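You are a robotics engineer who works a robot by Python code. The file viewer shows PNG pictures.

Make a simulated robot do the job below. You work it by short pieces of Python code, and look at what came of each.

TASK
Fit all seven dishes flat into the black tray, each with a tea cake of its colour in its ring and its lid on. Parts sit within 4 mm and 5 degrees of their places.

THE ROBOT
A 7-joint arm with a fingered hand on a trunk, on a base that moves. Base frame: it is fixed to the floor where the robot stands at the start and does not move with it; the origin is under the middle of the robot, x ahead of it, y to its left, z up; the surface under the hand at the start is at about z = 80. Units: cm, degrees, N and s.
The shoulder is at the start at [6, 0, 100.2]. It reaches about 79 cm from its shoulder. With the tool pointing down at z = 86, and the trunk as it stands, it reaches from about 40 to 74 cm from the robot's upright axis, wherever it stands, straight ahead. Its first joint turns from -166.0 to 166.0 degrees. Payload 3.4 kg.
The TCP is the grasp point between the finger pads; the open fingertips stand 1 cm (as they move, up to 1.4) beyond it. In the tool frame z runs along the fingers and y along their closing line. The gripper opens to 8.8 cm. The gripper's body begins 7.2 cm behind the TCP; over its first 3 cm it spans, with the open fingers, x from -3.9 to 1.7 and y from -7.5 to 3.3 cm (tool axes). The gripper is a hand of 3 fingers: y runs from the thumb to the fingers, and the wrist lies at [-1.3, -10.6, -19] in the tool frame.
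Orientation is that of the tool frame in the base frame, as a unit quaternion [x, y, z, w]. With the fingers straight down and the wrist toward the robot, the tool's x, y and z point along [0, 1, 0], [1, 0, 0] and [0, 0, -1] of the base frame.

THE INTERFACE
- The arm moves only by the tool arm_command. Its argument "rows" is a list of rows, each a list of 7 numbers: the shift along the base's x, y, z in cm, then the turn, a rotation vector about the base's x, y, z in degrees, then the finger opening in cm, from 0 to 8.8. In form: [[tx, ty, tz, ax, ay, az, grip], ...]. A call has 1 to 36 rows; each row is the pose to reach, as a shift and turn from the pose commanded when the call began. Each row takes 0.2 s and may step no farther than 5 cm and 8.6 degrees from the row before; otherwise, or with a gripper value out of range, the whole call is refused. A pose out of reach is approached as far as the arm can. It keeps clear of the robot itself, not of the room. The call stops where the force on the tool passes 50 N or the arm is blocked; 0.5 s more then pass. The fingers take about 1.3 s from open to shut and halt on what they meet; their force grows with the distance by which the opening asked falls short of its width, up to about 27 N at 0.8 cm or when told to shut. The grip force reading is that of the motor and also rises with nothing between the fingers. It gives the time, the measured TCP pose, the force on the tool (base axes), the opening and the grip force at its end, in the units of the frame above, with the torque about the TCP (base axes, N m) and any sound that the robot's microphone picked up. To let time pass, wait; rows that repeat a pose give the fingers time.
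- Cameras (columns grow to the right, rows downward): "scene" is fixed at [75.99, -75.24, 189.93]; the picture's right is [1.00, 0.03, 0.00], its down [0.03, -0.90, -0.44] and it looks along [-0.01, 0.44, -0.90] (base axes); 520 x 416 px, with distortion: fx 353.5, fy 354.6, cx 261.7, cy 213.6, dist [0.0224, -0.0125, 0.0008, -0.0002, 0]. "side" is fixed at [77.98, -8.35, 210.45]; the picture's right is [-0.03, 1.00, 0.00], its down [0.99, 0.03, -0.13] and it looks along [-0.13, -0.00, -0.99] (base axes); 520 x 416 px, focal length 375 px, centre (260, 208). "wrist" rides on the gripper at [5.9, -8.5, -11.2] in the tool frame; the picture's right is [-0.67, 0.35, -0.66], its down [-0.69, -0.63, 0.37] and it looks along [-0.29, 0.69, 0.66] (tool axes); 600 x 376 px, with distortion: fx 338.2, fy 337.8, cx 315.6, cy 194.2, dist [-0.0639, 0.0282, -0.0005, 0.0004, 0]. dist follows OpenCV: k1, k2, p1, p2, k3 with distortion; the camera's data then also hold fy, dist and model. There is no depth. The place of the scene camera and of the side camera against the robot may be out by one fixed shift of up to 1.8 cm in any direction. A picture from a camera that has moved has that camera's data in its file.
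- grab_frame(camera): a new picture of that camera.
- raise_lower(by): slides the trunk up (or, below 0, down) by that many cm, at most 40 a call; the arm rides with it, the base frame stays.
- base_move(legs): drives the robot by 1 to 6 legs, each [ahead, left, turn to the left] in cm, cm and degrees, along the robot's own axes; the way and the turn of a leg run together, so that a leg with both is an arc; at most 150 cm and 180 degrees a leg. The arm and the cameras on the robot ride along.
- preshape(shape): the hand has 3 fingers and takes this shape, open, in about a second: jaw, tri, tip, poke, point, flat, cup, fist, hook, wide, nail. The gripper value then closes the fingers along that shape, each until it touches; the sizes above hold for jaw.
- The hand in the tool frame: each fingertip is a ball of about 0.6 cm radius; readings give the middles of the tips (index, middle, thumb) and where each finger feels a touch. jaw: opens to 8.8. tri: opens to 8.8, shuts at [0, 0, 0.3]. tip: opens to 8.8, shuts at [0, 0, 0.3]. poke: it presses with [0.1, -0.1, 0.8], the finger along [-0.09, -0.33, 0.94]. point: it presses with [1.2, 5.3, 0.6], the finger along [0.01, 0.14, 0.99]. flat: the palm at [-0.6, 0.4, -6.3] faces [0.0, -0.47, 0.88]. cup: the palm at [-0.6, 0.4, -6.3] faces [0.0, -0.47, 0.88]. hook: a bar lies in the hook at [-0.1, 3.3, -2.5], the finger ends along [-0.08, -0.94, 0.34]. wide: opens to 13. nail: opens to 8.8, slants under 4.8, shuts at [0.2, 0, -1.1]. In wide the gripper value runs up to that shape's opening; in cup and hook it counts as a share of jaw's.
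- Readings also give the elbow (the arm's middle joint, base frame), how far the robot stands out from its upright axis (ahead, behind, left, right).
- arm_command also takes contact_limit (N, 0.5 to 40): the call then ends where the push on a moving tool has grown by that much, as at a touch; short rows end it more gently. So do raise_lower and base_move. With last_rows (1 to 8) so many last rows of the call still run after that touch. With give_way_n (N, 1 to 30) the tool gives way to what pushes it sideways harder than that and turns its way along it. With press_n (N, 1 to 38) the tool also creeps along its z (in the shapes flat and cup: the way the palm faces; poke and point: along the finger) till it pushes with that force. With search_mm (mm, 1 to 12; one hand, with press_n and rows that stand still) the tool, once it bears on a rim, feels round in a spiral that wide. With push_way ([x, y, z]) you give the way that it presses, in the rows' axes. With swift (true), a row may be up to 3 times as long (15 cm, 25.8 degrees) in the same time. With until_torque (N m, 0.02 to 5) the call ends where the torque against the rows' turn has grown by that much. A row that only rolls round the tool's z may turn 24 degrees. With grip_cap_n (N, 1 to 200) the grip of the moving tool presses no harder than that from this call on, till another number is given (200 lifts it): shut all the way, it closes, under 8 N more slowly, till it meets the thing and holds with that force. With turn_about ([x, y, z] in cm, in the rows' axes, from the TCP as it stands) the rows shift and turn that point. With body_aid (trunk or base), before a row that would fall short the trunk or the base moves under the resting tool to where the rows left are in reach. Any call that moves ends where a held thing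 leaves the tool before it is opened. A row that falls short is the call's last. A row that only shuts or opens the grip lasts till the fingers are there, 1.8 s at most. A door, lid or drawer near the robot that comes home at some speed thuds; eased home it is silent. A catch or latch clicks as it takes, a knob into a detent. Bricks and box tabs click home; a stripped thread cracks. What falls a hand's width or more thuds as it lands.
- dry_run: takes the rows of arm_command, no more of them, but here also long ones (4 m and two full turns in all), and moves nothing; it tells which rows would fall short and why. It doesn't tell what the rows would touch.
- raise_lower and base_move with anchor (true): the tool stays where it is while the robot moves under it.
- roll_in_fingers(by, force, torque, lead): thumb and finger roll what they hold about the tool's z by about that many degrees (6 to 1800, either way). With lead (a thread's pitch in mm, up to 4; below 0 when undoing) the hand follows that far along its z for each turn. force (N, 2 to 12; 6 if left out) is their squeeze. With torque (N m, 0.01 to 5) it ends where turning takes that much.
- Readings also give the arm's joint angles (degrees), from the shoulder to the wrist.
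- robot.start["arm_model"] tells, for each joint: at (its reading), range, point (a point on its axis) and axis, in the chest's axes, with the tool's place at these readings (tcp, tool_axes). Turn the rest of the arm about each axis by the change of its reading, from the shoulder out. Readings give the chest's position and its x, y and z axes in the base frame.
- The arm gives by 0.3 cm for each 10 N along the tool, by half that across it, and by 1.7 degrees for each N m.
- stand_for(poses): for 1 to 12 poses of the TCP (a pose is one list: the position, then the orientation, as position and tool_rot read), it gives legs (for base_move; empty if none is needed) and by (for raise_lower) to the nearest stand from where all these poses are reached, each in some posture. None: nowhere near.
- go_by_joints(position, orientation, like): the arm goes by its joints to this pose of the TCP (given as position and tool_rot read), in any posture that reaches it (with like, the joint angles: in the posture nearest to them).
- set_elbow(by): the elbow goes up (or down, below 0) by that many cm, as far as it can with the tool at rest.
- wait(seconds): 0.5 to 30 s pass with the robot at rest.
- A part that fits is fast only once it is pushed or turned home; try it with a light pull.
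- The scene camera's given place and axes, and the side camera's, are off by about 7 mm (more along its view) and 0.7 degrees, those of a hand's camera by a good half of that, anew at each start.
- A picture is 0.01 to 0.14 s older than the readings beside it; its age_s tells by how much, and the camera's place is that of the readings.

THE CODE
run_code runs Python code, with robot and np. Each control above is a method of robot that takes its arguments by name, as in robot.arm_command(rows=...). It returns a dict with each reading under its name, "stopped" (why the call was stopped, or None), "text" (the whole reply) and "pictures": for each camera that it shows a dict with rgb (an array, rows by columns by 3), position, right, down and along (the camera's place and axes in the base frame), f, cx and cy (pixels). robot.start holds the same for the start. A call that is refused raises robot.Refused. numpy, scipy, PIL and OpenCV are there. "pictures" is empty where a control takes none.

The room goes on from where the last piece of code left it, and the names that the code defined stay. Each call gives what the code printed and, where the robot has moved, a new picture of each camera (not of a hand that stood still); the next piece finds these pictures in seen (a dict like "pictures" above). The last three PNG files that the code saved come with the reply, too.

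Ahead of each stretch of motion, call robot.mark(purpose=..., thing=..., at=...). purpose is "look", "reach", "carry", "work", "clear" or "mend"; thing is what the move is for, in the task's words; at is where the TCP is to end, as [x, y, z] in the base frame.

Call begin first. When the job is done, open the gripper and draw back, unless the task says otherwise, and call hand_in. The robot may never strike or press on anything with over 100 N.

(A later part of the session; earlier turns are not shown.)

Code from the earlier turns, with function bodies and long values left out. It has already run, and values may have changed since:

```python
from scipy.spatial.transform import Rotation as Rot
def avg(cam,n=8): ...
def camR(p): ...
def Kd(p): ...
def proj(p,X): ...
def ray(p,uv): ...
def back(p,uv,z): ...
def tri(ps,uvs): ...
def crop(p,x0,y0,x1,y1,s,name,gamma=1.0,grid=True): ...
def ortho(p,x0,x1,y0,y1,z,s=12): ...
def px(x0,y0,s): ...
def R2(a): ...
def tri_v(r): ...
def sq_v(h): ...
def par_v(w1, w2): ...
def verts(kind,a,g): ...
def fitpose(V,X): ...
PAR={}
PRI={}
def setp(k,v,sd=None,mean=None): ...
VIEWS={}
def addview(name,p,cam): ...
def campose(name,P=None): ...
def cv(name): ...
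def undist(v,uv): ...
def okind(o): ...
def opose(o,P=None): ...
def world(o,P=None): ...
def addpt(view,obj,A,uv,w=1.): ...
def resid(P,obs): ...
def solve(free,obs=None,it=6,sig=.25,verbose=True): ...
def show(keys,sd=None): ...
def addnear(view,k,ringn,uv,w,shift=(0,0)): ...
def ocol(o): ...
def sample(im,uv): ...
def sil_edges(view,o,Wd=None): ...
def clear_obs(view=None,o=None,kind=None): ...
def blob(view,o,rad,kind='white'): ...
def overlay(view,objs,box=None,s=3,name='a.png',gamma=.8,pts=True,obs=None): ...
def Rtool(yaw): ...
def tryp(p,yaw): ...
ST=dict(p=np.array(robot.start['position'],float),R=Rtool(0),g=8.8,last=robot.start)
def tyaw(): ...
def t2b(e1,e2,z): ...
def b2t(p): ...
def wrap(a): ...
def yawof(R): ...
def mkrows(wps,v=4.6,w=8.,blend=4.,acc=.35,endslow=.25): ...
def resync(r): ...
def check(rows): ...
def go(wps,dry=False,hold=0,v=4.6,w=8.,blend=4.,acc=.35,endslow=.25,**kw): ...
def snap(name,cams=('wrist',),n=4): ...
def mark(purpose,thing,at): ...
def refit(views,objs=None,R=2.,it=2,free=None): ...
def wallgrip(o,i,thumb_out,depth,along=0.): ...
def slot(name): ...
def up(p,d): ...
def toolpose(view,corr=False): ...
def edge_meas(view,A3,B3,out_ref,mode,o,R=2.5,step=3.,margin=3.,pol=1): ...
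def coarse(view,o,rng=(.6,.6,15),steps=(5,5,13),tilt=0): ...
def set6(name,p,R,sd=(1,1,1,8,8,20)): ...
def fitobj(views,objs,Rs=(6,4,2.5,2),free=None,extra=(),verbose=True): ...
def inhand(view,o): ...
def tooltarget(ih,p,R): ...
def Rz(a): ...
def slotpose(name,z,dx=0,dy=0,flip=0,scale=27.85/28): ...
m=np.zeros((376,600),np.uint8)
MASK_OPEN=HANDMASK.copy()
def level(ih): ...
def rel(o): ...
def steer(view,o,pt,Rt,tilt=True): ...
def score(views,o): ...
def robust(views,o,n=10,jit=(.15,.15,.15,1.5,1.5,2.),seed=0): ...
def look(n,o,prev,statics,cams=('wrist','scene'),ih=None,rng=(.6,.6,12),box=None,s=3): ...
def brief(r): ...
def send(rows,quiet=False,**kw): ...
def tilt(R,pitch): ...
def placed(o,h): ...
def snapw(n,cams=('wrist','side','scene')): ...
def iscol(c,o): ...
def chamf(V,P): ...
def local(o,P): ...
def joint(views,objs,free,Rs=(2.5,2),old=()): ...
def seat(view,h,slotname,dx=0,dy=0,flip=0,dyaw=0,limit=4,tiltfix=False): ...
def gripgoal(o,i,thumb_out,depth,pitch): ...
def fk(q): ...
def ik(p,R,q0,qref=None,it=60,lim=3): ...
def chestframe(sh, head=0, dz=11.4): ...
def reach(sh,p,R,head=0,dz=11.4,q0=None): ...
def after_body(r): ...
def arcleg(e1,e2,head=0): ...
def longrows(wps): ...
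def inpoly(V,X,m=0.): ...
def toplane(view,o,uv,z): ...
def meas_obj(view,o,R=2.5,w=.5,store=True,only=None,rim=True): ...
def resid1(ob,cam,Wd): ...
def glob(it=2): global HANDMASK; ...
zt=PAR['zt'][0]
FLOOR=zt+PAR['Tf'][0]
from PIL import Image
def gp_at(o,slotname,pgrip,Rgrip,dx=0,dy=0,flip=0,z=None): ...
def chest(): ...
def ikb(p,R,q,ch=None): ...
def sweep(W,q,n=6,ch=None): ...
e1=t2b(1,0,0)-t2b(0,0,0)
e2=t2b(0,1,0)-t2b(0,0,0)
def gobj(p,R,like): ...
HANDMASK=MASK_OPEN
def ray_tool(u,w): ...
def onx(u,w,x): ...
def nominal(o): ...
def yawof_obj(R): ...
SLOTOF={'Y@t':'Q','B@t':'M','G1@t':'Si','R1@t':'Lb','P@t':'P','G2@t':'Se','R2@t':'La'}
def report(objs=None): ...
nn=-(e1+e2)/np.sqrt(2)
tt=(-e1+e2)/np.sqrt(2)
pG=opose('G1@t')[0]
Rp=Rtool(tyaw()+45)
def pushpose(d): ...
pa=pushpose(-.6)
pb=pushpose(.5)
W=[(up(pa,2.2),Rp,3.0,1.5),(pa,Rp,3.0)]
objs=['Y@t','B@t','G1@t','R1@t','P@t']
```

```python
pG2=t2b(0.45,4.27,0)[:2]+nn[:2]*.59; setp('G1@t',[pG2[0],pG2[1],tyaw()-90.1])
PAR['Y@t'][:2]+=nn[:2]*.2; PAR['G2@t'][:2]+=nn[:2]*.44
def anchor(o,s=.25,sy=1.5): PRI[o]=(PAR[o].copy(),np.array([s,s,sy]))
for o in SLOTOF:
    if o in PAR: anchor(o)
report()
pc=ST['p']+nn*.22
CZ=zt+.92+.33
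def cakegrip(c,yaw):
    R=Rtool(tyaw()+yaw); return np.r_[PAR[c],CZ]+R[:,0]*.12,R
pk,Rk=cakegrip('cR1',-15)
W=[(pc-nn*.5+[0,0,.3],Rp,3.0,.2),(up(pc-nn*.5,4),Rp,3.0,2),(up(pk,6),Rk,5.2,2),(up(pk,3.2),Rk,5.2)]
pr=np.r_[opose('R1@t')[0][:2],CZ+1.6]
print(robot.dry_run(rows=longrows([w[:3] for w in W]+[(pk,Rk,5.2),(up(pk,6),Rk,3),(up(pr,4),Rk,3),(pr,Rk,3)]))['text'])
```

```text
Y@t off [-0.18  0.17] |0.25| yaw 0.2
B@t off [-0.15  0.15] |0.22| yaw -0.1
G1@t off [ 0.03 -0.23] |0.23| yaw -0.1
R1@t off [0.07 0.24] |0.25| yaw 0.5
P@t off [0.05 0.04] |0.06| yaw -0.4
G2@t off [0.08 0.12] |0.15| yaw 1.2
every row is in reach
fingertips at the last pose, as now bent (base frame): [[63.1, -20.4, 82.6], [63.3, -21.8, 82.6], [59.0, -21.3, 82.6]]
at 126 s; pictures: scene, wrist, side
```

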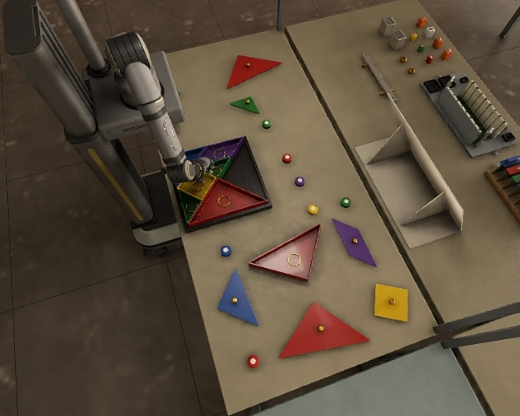

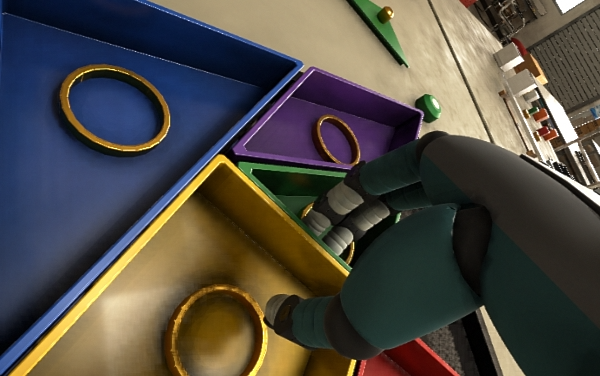

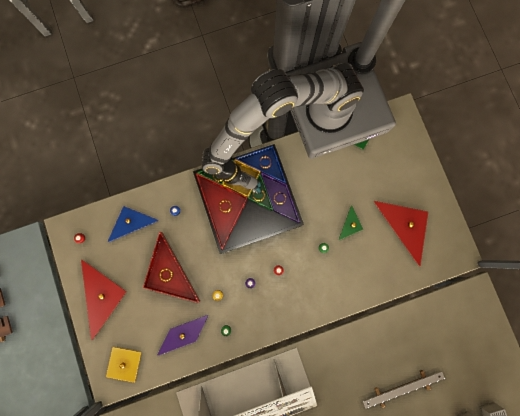

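```python
mark('work','small green, yellow and green dishes',pc)
r=go([(pc,Rp,3.0)],v=.25,hold=1,contact_limit=8)
mark('reach','red tea cake',pk)
r=go(W,v=4,hold=1)
snapw('40')
overlay('W40',['T'],None,2,'a.png',.7)
objs=['Y@t','B@t','G1@t','R1@t','P@t','G2@t']
overlay('S40',['T']+objs,(180,135,310,265),8,'b.png',.7)
```

```text
t 127.3 pos [53.8, -13.46, 84.21] F [-0.8, 1.3, -0.1] T [0.03, 0.02, 0.0] w 2.92 gf 0.0 tips [[0.49, 2.11, 0.38], [-0.85, 2.07, 0.39], [-0.02, -2.11, 0.3]] q [83.9, 44.9, 1.7, 103.0, -148.0, -60.7, 30.2] trunk 0.0 err [ 0.05 -0.13  0.16] [ 0.2  0.2 -0.2]
    None {'touch': [[0.45, 1.52, 0.28], [-0.96, 1.64, 0.32], None]}
t 130.8 pos [82.32, -2.14, 84.55] F [0.2, 0.3, -0.4] T [-0.01, 0.0, -0.01] w 5.13 gf 0.1 tips [[0.55, 3.1, 0.27], [-1.02, 3.14, 0.28], [-0.03, -3.28, 0.36]] q [50.2, 49.9, 9.1, 92.4, -116.9, -12.3, 89.7] trunk 0.0 err [0.   0.18 0.02] [-0.2  0.2 -0. ]
at 131 s; pictures: scene, wrist, side, a.png, b.png
```

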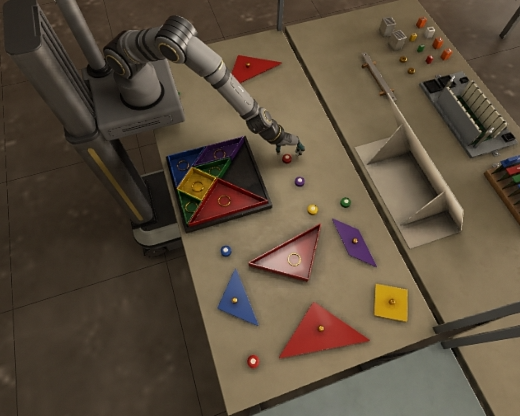

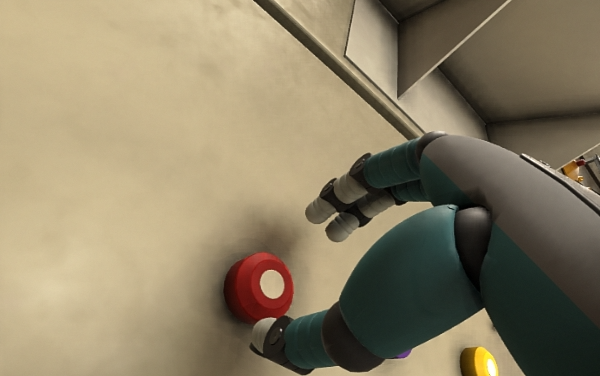

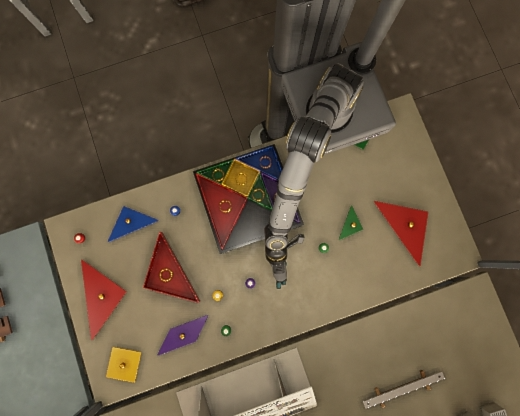

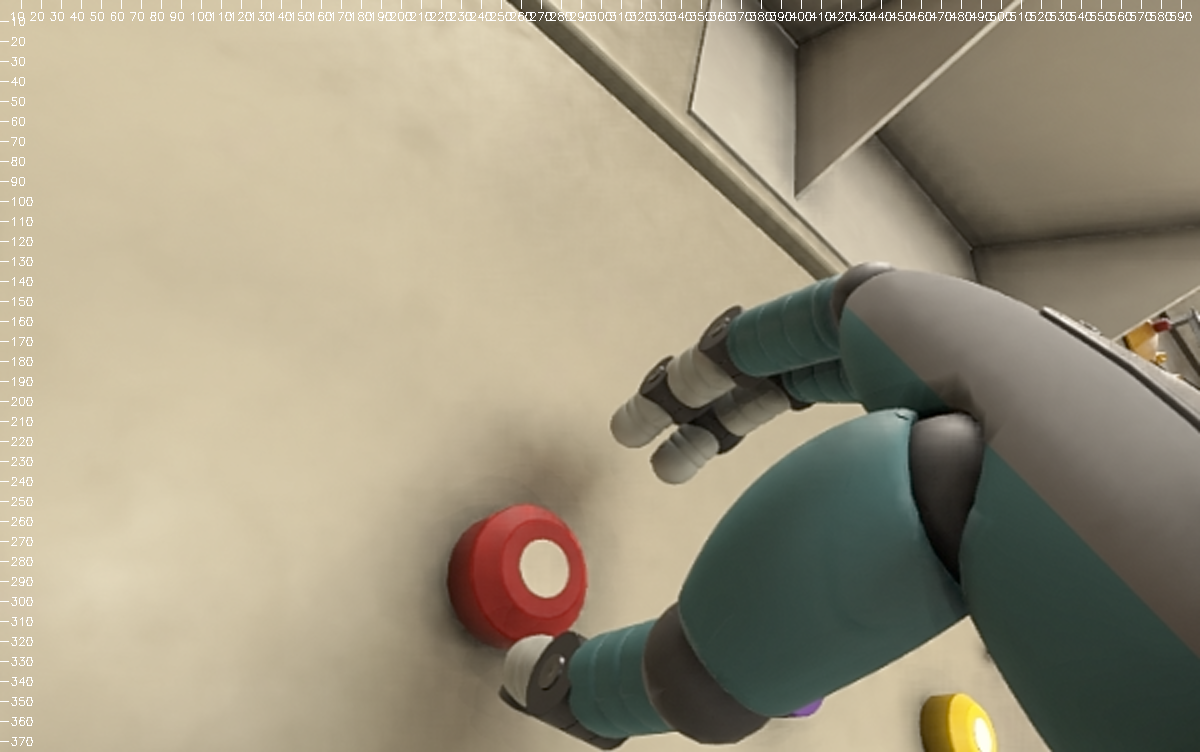

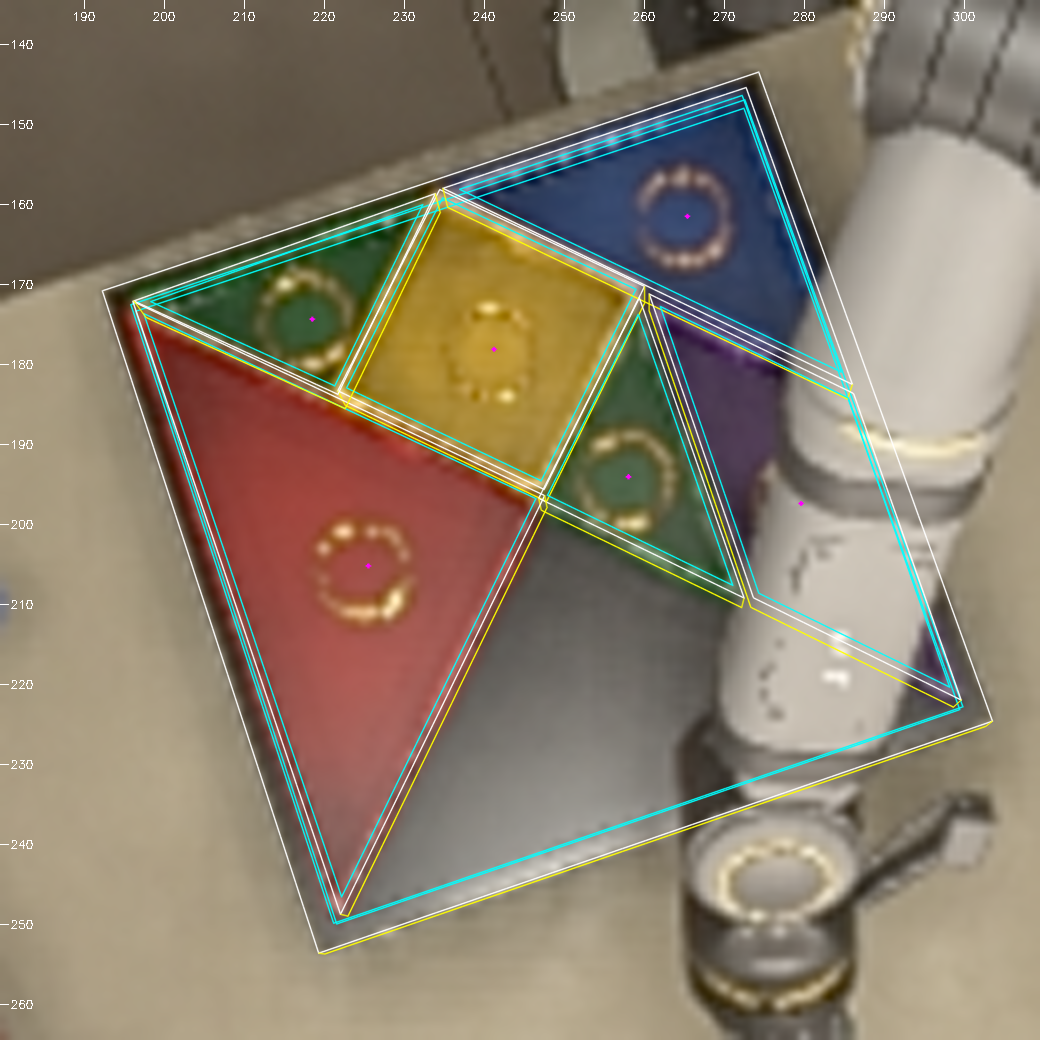

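```python
from scipy.optimize import least_squares
from scipy.ndimage import map_coordinates, gaussian_filter
import cv2
CK=dict(r0=1.6,r1=1.6,h1=1.2,r2=1.12,h2=1.85,rs=.75,hs=1.94)
def samp(img,uv):
    return np.stack([map_coordinates(img[...,k],[uv[...,1],uv[...,0]],order=1,mode='nearest') for k in range(3)],-1)
def cakecurves(c,R,sh,campos,n=72):
    """points (object frame recipe) that are visible edges: list of (kind, angle)"""
    th=np.arange(n)*2*np.pi/n; u=np.c_[np.cos(th),np.sin(th),np.zeros(n)]
    cam=R.T@(campos-c); out=[]
    def facing(r,z,nr,nz): 
        P=u*r+[0,0,z]; N=u*nr+[0,0,nz]; N/=np.linalg.norm(N,axis=1)[:,None]; d=cam-P; d/=np.linalg.norm(d,axis=1)[:,None]; return (N*d).sum(1)
    fc=facing(sh['r0'],.5,1,0); fk_=facing(sh['r1'],sh['h1'],sh['h2']-sh['h1'],sh['r1']-sh['r2'])
    for i in range(n):
        out.append(('s',th[i]))
        if fc[i]>.1: out.append(('0',th[i]))
        if fk_[i]>.05 and fc[i]<-.05: out.append(('1',th[i]))
        elif fk_[i]>.05 and fc[i]>.15: out.append(('1i',th[i]))
        if fk_[i]<-.05: out.append(('2',th[i]))
        elif fk_[i]>.4: out.append(('2i',th[i]))
    return out
def cakepts(items,c,R,sh,dth=0):
    k=[i[0][0] for i in items]; th=np.array([i[1] for i in items])+dth
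    r=np.array([sh['r'+x] for x in k]); z=np.array([0 if x=='0' else sh['h'+x] for x in k])
    return c+np.c_[r*np.cos(th),r*np.sin(th),z]@R.T
def fingermask(view,tips=None,grow=1.5):
    v=cv(view); tp,tR=toolpose(view,True); rd=VIEWS[view]['reading']; tips=np.array(tips if tips is not None else rd['fingertips'])
    m=np.zeros(VIEWS[view]['rgb'].shape[:2],np.uint8)
    for i,t in enumerate(tips):
        ch=[t,t+[0,.9,-1.25],t+[0,1.4,-3.2],t+[0,1.0,-6]] if i<2 else [t,t+[0,-.45,-1.75],t+[0,-.6,-5.]]
        rr=[.62,.7,.75,.8] if i<2 else [.66,.8,.9]
        for j in range(len(ch)-1):
            for s in np.linspace(0,1,8):
                P=tp+tR@(ch[j]*(1-s)+ch[j+1]*s); uv=proj(v,P[None])[0]; dist=np.linalg.norm(P-np.array(v['position']))
                cv2.circle(m,(int(round(uv[0])),int(round(uv[1]))),int((rr[j]*(1-s)+rr[j+1]*s)*338/dist*1.06+grow),1,-1)
    return m>0
def cakemeas(view,c,R,sh,Rs,mask=None,kinds=('s','0','1','2')):
    v=cv(view); img=np.sqrt(gaussian_filter(VIEWS[view]['rgb'].astype(float),(.6,.6,0)))*16
    items=[i for i in cakecurves(c,R,sh,np.array(v['position'])) if i[0] in kinds]
    uv=proj(v,cakepts(items,c,R,sh)); t=proj(v,cakepts(items,c,R,sh,.01))-uv; nrm=np.c_[t[:,1],-t[:,0]]; nrm/=np.linalg.norm(nrm,axis=1)[:,None]
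    s=np.arange(-Rs-1,Rs+1.01,.25); prof=samp(img,uv[:,None]+nrm[:,None]*s[None,:,None])
    g=np.linalg.norm(prof[:,4:]-prof[:,:-4],axis=2); sc=s[2:-2]; out=[]
    H,Wd=img.shape[:2]
    for i,it in enumerate(items):
        if not(2<uv[i,0]<Wd-3 and 2<uv[i,1]<H-3): continue
        if mask is not None and mask[int(uv[i,1]),int(uv[i,0])]: continue
        j=np.argmax(g[i]*np.exp(-.5*(sc/(1.5*Rs))**2))
        if j in(0,len(sc)-1) or g[i,j]<(3 if 'i' in it[0] else 8): continue
        a,b,cc=g[i,j-1:j+2]; d=sc[j]+(.125*(a-cc)/(a-2*b+cc) if a-2*b+cc<0 and b>=max(a,cc) else 0)
        out.append((it,uv[i]+nrm[i]*d,nrm[i]))
    return out
def cakeres(view,ms,c,R,sh):
    uv=proj(cv(view),cakepts([m[0] for m in ms],c,R,sh)); return ((uv-np.array([m[1] for m in ms]))*np.array([m[2] for m in ms])).sum(1)
def cakeshow(view,c,R,ms,name='a.png',s=8,half=65,extra=None):
    v=cv(view); uv0=proj(v,(c+R@[0,0,1.])[None])[0]; x0=int(max(0,min(600-2*half,uv0[0]-half))); y0=int(max(0,min(376-2*half,uv0[1]-half)))
    im=VIEWS[view]['rgb'][y0:y0+2*half,x0:x0+2*half].astype(float); im=(255*(im/255)**.7).astype(np.uint8); im=cv2.resize(im,None,fx=s,fy=s,interpolation=cv2.INTER_CUBIC)
    f=lambda q:(int((q[0]-x0+.5)*s),int((q[1]-y0+.5)*s))
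    for q in proj(v,cakepts(cakecurves(c,R,CK,np.array(v['position'])),c,R,CK)): cv2.circle(im,f(q),1,(0,255,255),-1)
    for m in ms: cv2.circle(im,f(m[1]),2,(255,0,255),-1)
    if extra is not None:
        for q in proj(v,extra): cv2.circle(im,f(q),2,(255,255,0),-1)
    Image.fromarray(im).save(name)
def spotinit(view,c,rad=25):
    v=cv(view); uv=proj(v,(c+[0,0,CK['hs']])[None])[0]; img=VIEWS[view]['rgb'].astype(float)
    best=None
    for du in np.arange(-rad,rad+1,2.):
        for dv in np.arange(-rad,rad+1,2.):
            th=np.arange(24)*np.pi/12; ring=lambda r,z:proj(v,c+np.c_[r*np.cos(th),r*np.sin(th),np.full(24,z)])
            if best is None: A,B=ring(.55,CK['hs']),ring(.95,CK['h2']); best=(-1e9,0,0)
            a=samp(img,A+[du,dv]).min(1); b=samp(img,B+[du,dv]).min(1); sc=np.percentile(a,25)-np.percentile(b,70)
            if sc>best[0]: best=(sc,du,dv)
    P=np.array(back(v,(uv+best[1:])[None],c[2]+CK['hs'])).reshape(-1)[:3]; return np.r_[P[:2],c[2]]
I3=np.eye(3); keys=list(CK)
cs={'W40':spotinit('W40',np.r_[PAR['cR1'],zt]),'W36':np.r_[PAR['cB'],zt]}
print(cs,PAR['cR1'])
masks={'W40':fingermask('W40'),'W36':None}
m=np.zeros((376,600),bool); 
for x in range(600): m[:int(321-(x-410)*.24)+2,x]=True
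masks['W36']=m
for Rs in (5,3,2,1.5):
    MS={w:cakemeas(w,cs[w],I3,CK,Rs,masks[w],('s','0','1','2','1i','2i')) for w in cs}
    def F(x):
        sh=dict(zip(keys,x[4:])); return np.concatenate([cakeres(w,MS[w],np.r_[x[2*i:2*i+2],zt],I3,sh) for i,w in enumerate(cs)]+[(x[4:]-list(CK.values()))*1.])
    o=least_squares(F,np.r_[cs['W40'][:2],cs['W36'][:2],list(CK.values())],loss='soft_l1',f_scale=.3)
    cs['W40'][:2]=o.x[:2]; cs['W36'][:2]=o.x[2:4]; CK=dict(zip(keys,o.x[4:]))
    print({k:round(x,3) for k,x in CK.items()},len(o.fun),np.median(np.abs(o.fun)).round(3))
print(cs['W40'][:2]-PAR['cR1'],cs['W36'][:2]-PAR['cB'])
cakeshow('W40',cs['W40'],I3,MS['W40'],'a.png',half=55); cakeshow('W36',cs['W36'],I3,MS['W36'],'b.png',s=12,half=35)
```

```text
{'W40': array([82.25431801, -2.4258775 , 80.07703738]), 'W36': array([ 63.38164225, -38.61345327,  80.07703738])} [82.33233178 -2.43981421]
Traceback (most recent call last):
  File "code83", line 77, in <module>
    masks={'W40':fingermask('W40'),'W36':None}
                 ~~~~~~~~~~^^^^^^^
  File "code83", line 28, in fingermask
    v=cv(view); tp,tR=toolpose(view,True); rd=VIEWS[view]['reading']; tips=np.array(tips if tips is not None else rd['fingertips'])
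                                                                                                                  ~~^^^^^^^^^^^^^^
KeyError: 'fingertips'
at 131 s; pictures: none, as the robot has not moved
```

```python
print(VIEWS['W40']['reading'].keys() if hasattr(VIEWS['W40']['reading'],'keys') else VIEWS['W40']['reading'])
_snapw=snapw
def snapw(n,cams=('wrist','side','scene')):
    _snapw(n,cams); VIEWS['W'+n]['tips']=np.array(ST['last']['fingertips'])
VIEWS['W40']['tips']=np.array(ST['last']['fingertips'])
_fm=fingermask
def fingermask(view,grow=1.5): return _fm(view,VIEWS[view]['tips'],grow)
masks={'W40':fingermask('W40'),'W36':None}
m=np.zeros((376,600),bool); 
for x in range(600): m[:max(0,int(321-(x-410)*.24)+2),x]=True
masks['W36']=m
for Rs in (5,3,2,1.5):
    MS={w:cakemeas(w,cs[w],I3,CK,Rs,masks[w],('s','0','1','2','1i','2i')) for w in cs}
    def F(x):
        sh=dict(zip(keys,x[4:])); return np.concatenate([cakeres(w,MS[w],np.r_[x[2*i:2*i+2],zt],I3,sh) for i,w in enumerate(cs)]+[(x[4:]-list(CK.values()))*1.])
    o=least_squares(F,np.r_[cs['W40'][:2],cs['W36'][:2],list(CK.values())],loss='soft_l1',f_scale=.3)
    cs['W40'][:2]=o.x[:2]; cs['W36'][:2]=o.x[2:4]; CK=dict(zip(keys,o.x[4:]))
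    print({k:round(x,3) for k,x in CK.items()},len(o.fun),np.median(np.abs(o.fun)).round(3))
print(cs['W40'][:2]-PAR['cR1'],cs['W36'][:2]-PAR['cB'])
cakeshow('W40',cs['W40'],I3,MS['W40'],'a.png',half=55); cakeshow('W36',cs['W36'],I3,MS['W36'],'b.png',s=12,half=35)
```

```text
dict_keys(['stopped', 'taken'])
{'r0': np.float64(1.658), 'r1': np.float64(1.668), 'h1': np.float64(1.307), 'r2': np.float64(1.137), 'h2': np.float64(1.737), 'rs': np.float64(0.711), 'hs': np.float64(1.827)} 349 0.225
{'r0': np.float64(1.648), 'r1': np.float64(1.666), 'h1': np.float64(1.315), 'r2': np.float64(1.16), 'h2': np.float64(1.788), 'rs': np.float64(0.71), 'hs': np.float64(1.841)} 385 0.221
{'r0': np.float64(1.652), 'r1': np.float64(1.667), 'h1': np.float64(1.308), 'r2': np.float64(1.159), 'h2': np.float64(1.775), 'rs': np.float64(0.71), 'hs': np.float64(1.832)} 382 0.206
{'r0': np.float64(1.653), 'r1': np.float64(1.667), 'h1': np.float64(1.308), 'r2': np.float64(1.159), 'h2': np.float64(1.772), 'rs': np.float64(0.71), 'hs': np.float64(1.832)} 383 0.211
[-0.07022835 -0.02112489] [ 0.01704707 -0.27426167]
at 131 s; pictures: a.png, b.png
```

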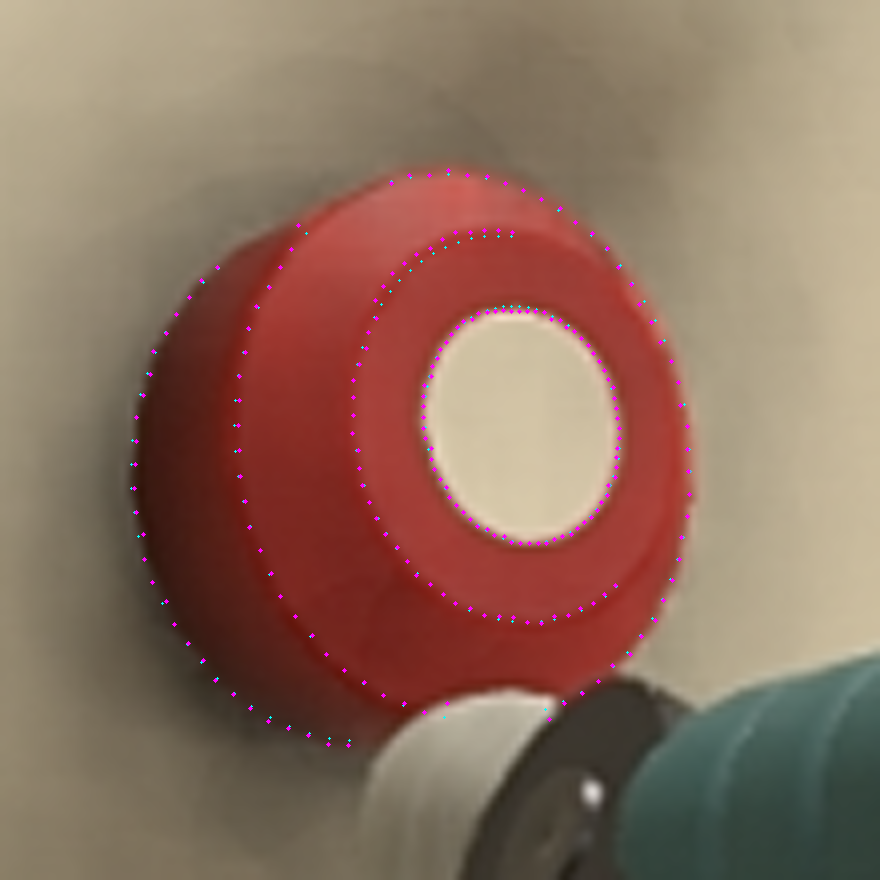

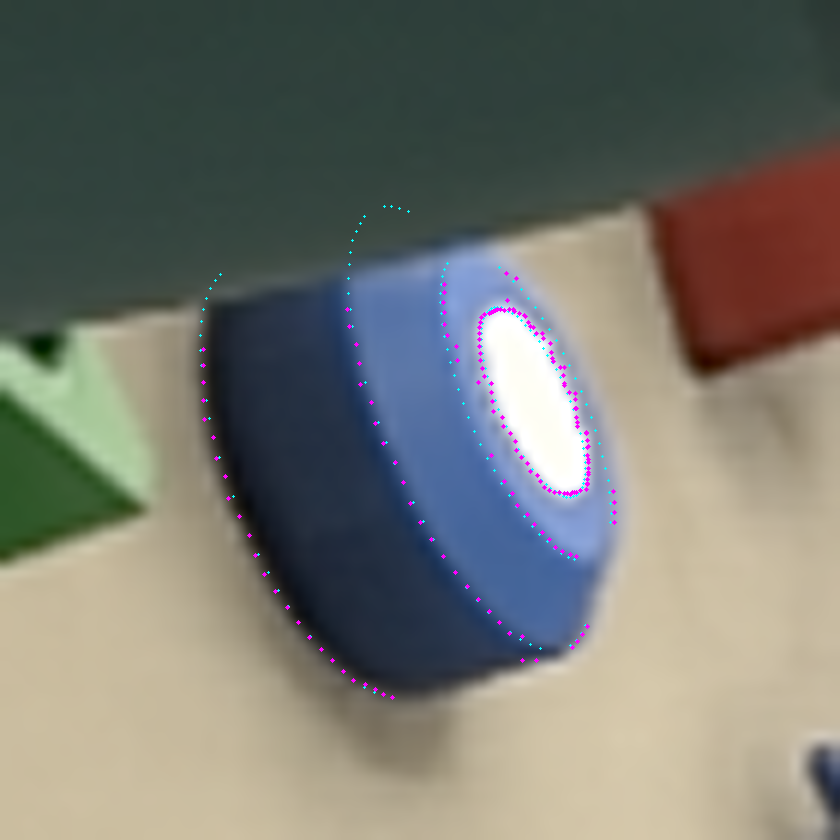

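```python
def cakefit(view,c0,R0=None,freez=False,tiltfree=False,Rss=(5,3,2,1.5),zs=.15,kinds=('s','0','1','2','1i','2i'),mask=None,show=True,name='a.png'):
    c=np.array(c0,float); R=I3 if R0 is None else R0; mask=fingermask(view) if mask is None else mask; z0=c[2]
    for Rs in Rss:
        ms=cakemeas(view,c,R,CK,Rs,mask,kinds)
        def F(x):
            Rx=Rot.from_rotvec(np.radians(np.r_[x[3:5],0])).as_matrix()@R
            return np.r_[cakeres(view,ms,x[:3],Rx,CK),(x[2]-z0)/(zs if freez else 1e-3)*.6,x[3:5]*(.1 if tiltfree else 100)]
        o=least_squares(F,np.r_[c,0,0],loss='soft_l1',f_scale=.3); c=o.x[:3]; R=Rot.from_rotvec(np.radians(np.r_[o.x[3:5],0])).as_matrix()@R
    tp,tR=toolpose(view,True)
    if show:
        print('cake',c.round(2),'lean',np.degrees(R[:2,2]).round(1),'n',len(ms),'med',np.median(np.abs(o.fun)).round(2),'in tool',(tR.T@(c-tp)).round(2)); cakeshow(view,c,R,ms,name)
    return c,R
GH=1.03
def cakedown(view,c,R):
    tp,_=toolpose(view,True); tgt=np.r_[c[:2],c[2]+GH+.32]+R[:,0]*.12
    return ST['p']+(tgt-tp)
pk=cakedown('W40',cs['W40'],Rk); print((pk-ST['p']).round(2))
r=go([(pk,Rk,4.6)],v=1.8,contact_limit=5)
r=send([[0,0,0,0,0,0,2.0]]*2,grip_cap_n=7)
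snapw('41',('wrist',))
c,R=cakefit('W41',spotinit('W41',cs['W40']),freez=True,tiltfree=True)
```

```text
[-0.01 -0.12 -3.13]
t 132.8 pos [82.13, -2.5, 81.34] F [0.1, 0.6, -0.2] T [0.0, 0.03, -0.01] w 4.57 gf 0.1 tips [[0.49, 2.87, 0.34], [-0.96, 2.83, 0.34], [-0.01, -2.96, 0.3]] q [54.9, 55.9, 14.6, 90.2, -114.0, -8.5, 81.9] trunk 0.0 err [-0.18 -0.06 -0.05] [-0.2  0.2 -0.1]
t 134.2 pos [82.12, -2.51, 81.32] F [-0.09, -0.04, 0.24] T [-0.02, -0.03, 0.0] w 2.75 gf 5.1 tips [[0.56, 2.1, 0.27], [-1.01, 1.95, 0.28], [0.0, -2.11, 0.24]] q [55.0, 56.0, 14.7, 90.2, -114.0, -8.5, 81.8] trunk 0.0 err [-0.19 -0.07 -0.07] [-0.2  0.2 -0.1]
    None {'touch': [[0.41, 1.72, 0.28], [-0.65, 1.59, 0.39], [-0.06, -1.67, 0.26]]}
cake [82.37 -2.51 80.05] lean [ 0.2 -0.4] n 130 med 0.19 in tool [0.03 0.21 1.27]
at 134 s; pictures: scene, wrist, side, a.png
```

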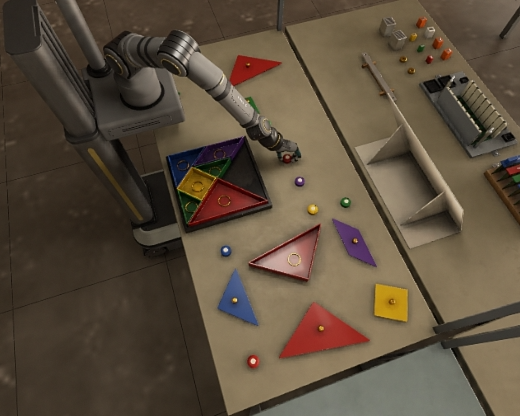

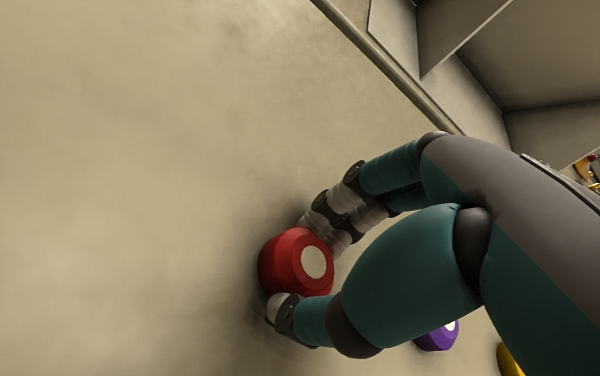

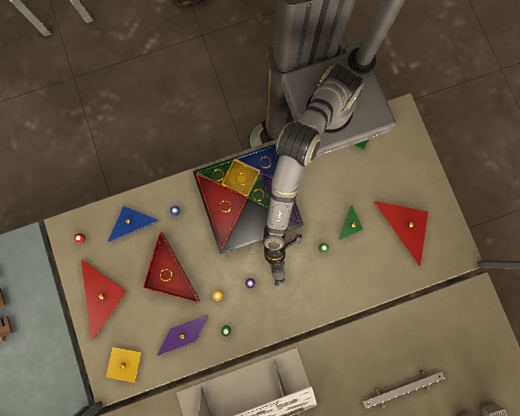

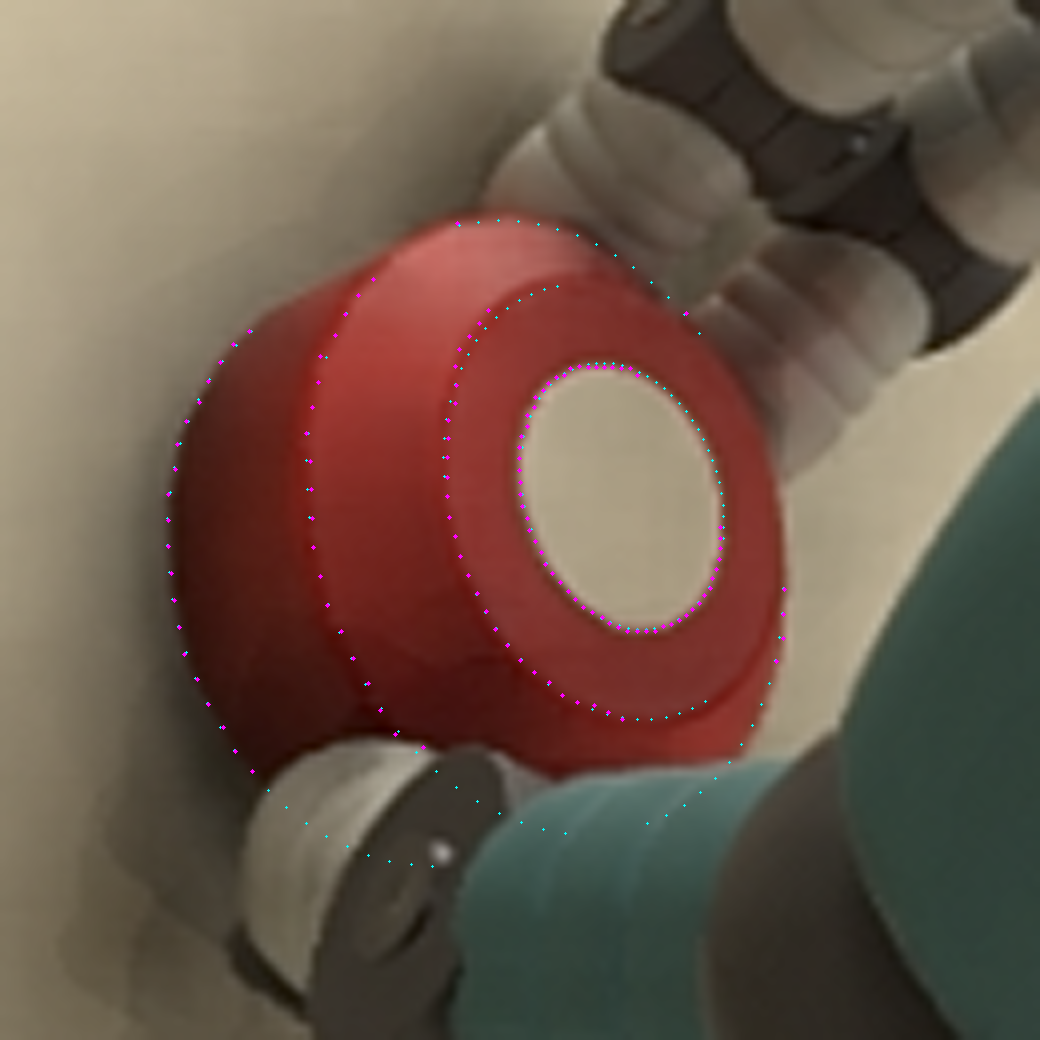

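```python
def inh(view,c,R):
    tp,tR=toolpose(view,True); return tR.T@(c-tp),tR.T@R
ihc=inh('W41',c,R)
RINGZ=FLOOR+float(PAR['hring'][0])
def over(o,R,ihc,dz):
    p=opose(o)[0]; return np.r_[p[:2],RINGZ+dz]-R@ihc[0]
Rc=Rk; ph=over('R1@t',Rc,ihc,.4); p0=ST['p'].copy()
top=87.2
W=[(np.r_[p0[:2],top],Rc,2.0,3),(np.r_[ph[:2],top],Rc,2.0,1.6),(ph,Rc,2.0)]
mark('carry','red tea cake',up(ph,-1))
r=go(W,v=3.5,hold=2)
def cakelook(n,o,statics,ihc):
    snapw(n,('wrist',)); w='W'+n
    tp,tR=toolpose(w); c0=tp+tR@ihc[0]
    global HANDMASK
    m=fingermask(w); cm=np.zeros(m.shape,np.uint8); th=np.arange(36)*np.pi/18
    pts=np.vstack([c0+np.c_[1.85*np.cos(th),1.85*np.sin(th),np.full(36,z)] for z in(-.1,1.9)]); cv2.fillConvexPoly(cm,cv2.convexHull(proj(cv(w),pts).astype(np.int32)),1)
    VIEWS[w]['cm']=cm>0
    return w,m,cm>0
w,m,cm=cakelook('42','R1@t',[],ihc)
print(type(MASK_OPEN),np.shape(MASK_OPEN))
overlay(w,['R1@t','T'],None,3,'b.png',.7)
```

```text
t 137.6 pos [60.77, -21.15, 83.9] F [0.44, -0.13, -0.27] T [0.01, 0.01, 0.03] w 2.78 gf 4.8 tips [[0.46, 2.07, 0.28], [-1.01, 1.95, 0.28], [0.0, -2.11, 0.24]] q [87.0, 45.2, 5.0, 103.2, -115.9, -34.2, 56.0] trunk 0.0 err [-0.11 -0.   -0.06] [-0.   0.2 -0.1]
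    None {'touch': [[0.33, 1.69, 0.3], [-0.67, 1.59, 0.28], [-0.16, -1.6, 0.32]]}
<class 'numpy.ndarray'> (376, 600)
at 138 s; pictures: scene, wrist, side, b.png
```

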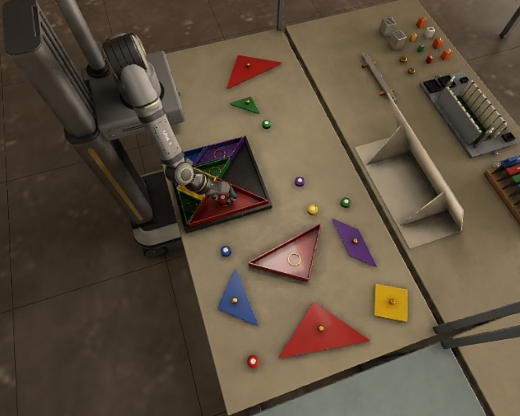

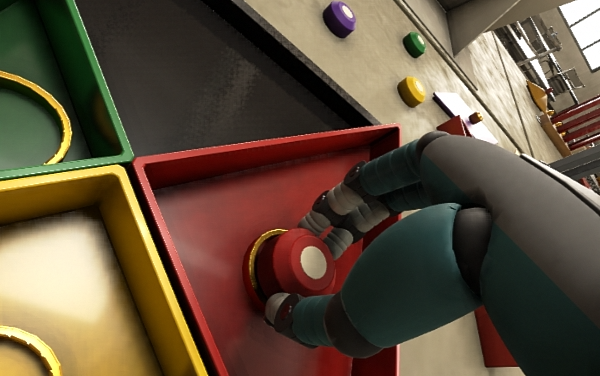

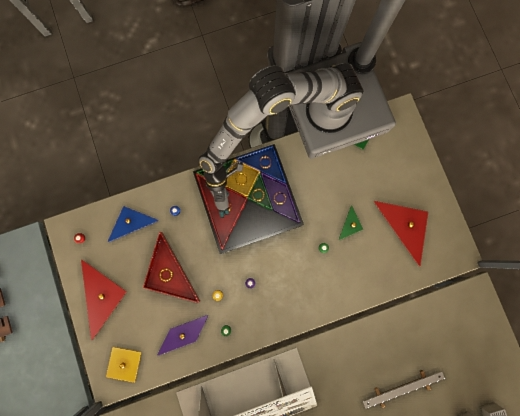

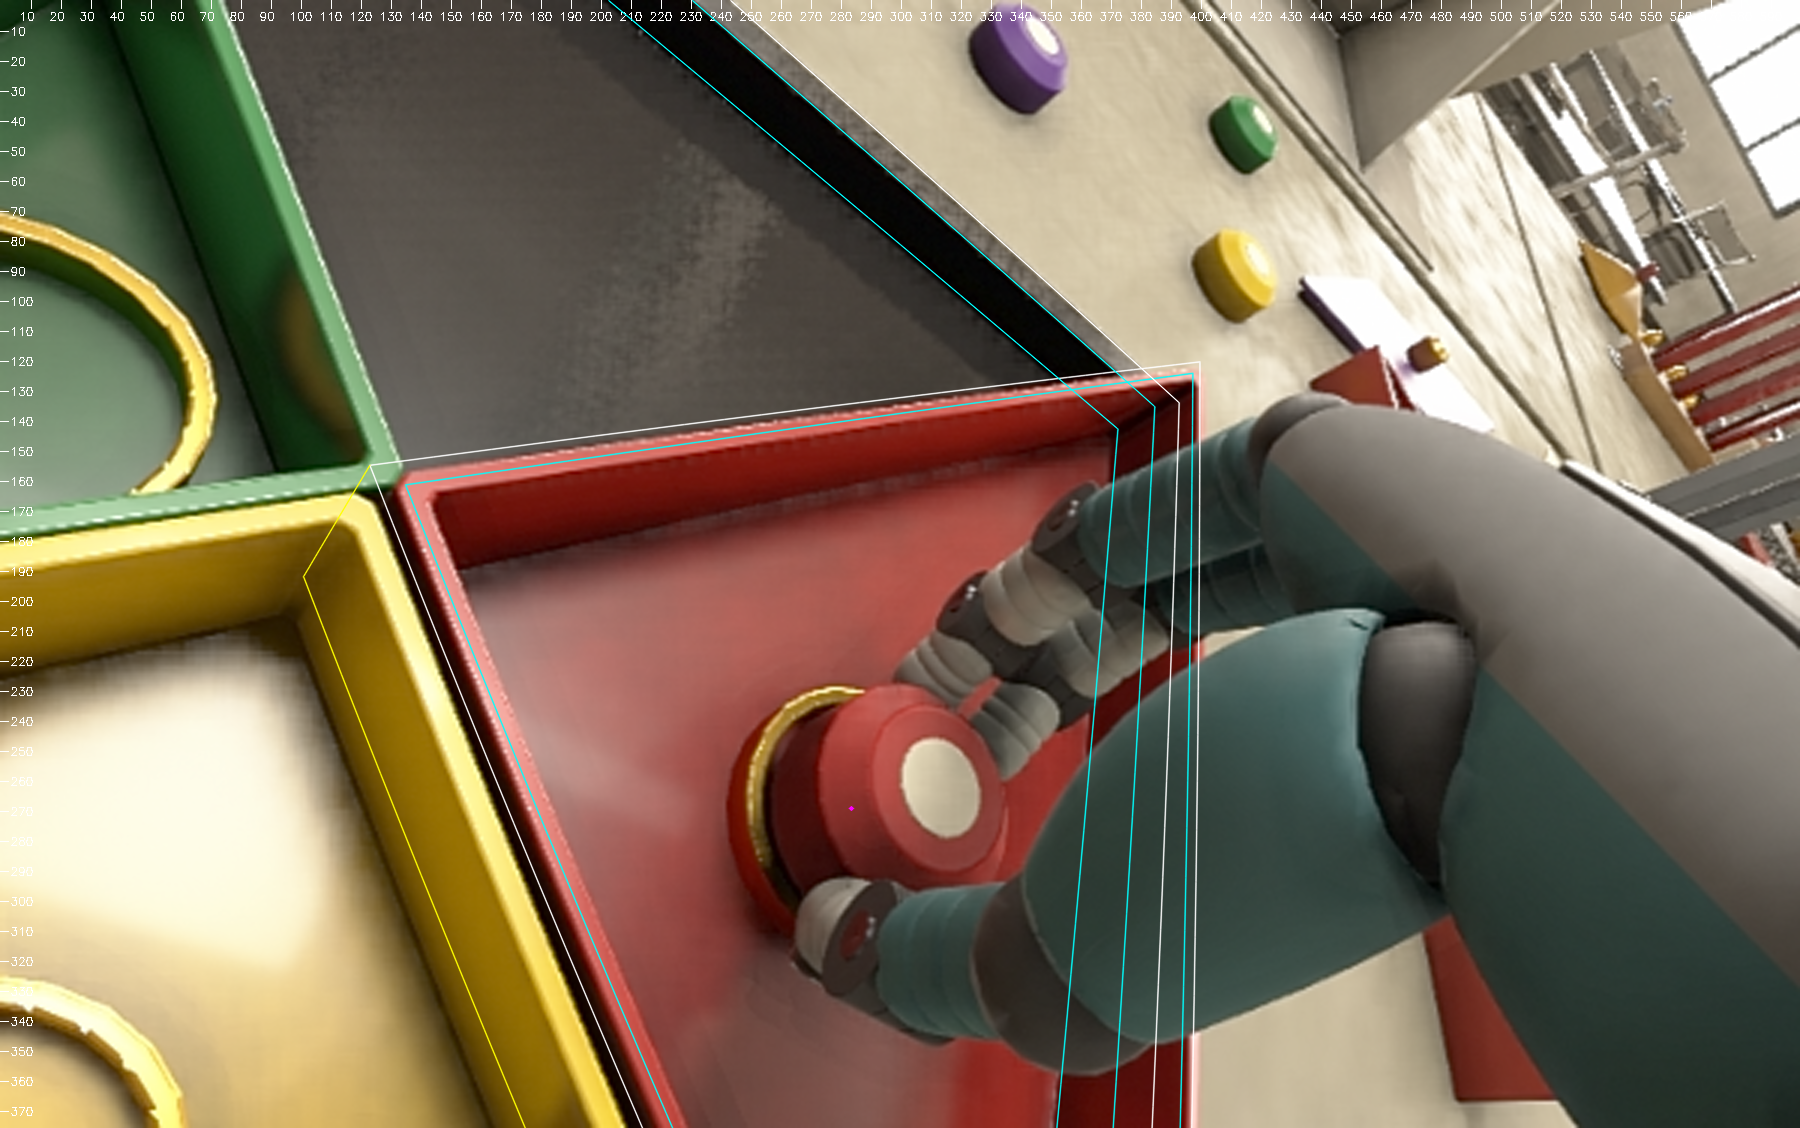

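```python
def thumbmask(view):
    t=VIEWS[view]['tips'].copy(); t[:2]=[[0,0,-30],[0,0,-30]]
    v=cv(view); tp,tR=toolpose(view,True); m=np.zeros((376,600),np.uint8); t=t[2]
    ch=[t,t+[0,-.45,-1.75],t+[0,-.6,-5.]]; rr=[.68,.85,.9]
    for j in range(2):
        for s in np.linspace(0,1,8):
            P=tp+tR@(ch[j]*(1-s)+ch[j+1]*s); uv=proj(v,P[None])[0]; dist=np.linalg.norm(P-np.array(v['position']))
            cv2.circle(m,(int(round(uv[0])),int(round(uv[1]))),int((rr[j]*(1-s)+rr[j+1]*s)*338/dist*1.06+2),1,-1)
    return m>0
def cakelook(n,o,statics,ihc,new=True,Rs=(7,5,3,2)):
    global HANDMASK
    w='W'+n
    if new: snapw(n,('wrist',))
    tp,tR=toolpose(w); c0=tp+tR@ihc[0]
    m=fingermask(w); cm=np.zeros(m.shape,np.uint8); th=np.arange(36)*np.pi/18
    pts=np.vstack([c0+np.c_[1.8*np.cos(th),1.8*np.sin(th),np.full(36,z)] for z in(0,1.9)]); cv2.fillConvexPoly(cm,cv2.convexHull(proj(cv(w),pts).astype(np.int32)),1)
    HANDMASK=((MASK_OPEN>0)|m|(cm>0)).astype(MASK_OPEN.dtype)
    objs=[o]+[s for s in statics if s!='T']
    for q in objs: anchor(q,.15,1.)
    fitobj([w],[o]+statics,Rs,free=objs+['v_'+w]); report(objs); print('v',PAR['v_'+w].round(2))
    tp,tR=toolpose(w,True)
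    c,R=cakefit(w,tp+tR@ihc[0],tR@ihc[1],freez=True,tiltfree=True,zs=.08,mask=thumbmask(w),Rss=(3,2,1.5),show=True)
    p=opose(o)[0]; d=c[:2]-p[:2]
    print('cake - ring: base',d.round(2),'tool xy',(tR[:2,:2].T@d).round(2),'above ring top %.2f'%(c[2]-RINGZ))
    ring=np.vstack([np.c_[p[0]+r_*np.cos(th),p[1]+r_*np.sin(th),np.full(36,RINGZ)] for r_ in(1.78,2.03)])
    cakeshow(w,c,R,[],'a.png',extra=ring)
    overlay(w,[o]+statics,None,2,'b.png',.7)
    HANDMASK=MASK_OPEN
    return c,R,d
c,R,d=cakelook('42','R1@t',['Y@t','G1@t','T'],ihc,new=False)
```

```text
n 369 median|r| 0.075 rms 0.123
R1@t off [0.04 0.14] |0.14| yaw 0.4
Y@t off [-0.24  0.1 ] |0.26| yaw 0.1
G1@t off [ 0.01 -0.25] |0.25| yaw 0.2
v [-0.16  0.02 -0.03 -0.13 -0.24 -0.08]
cake [ 60.6  -20.95  82.82] lean [ 2.4 -0.5] n 152 med 0.27 in tool [ 0.24 -0.16  0.93]
cake - ring: base [-0.49  0.25] tool xy [ 0.3  -0.46] above ring top 0.53
at 138 s; pictures: a.png, b.png
```

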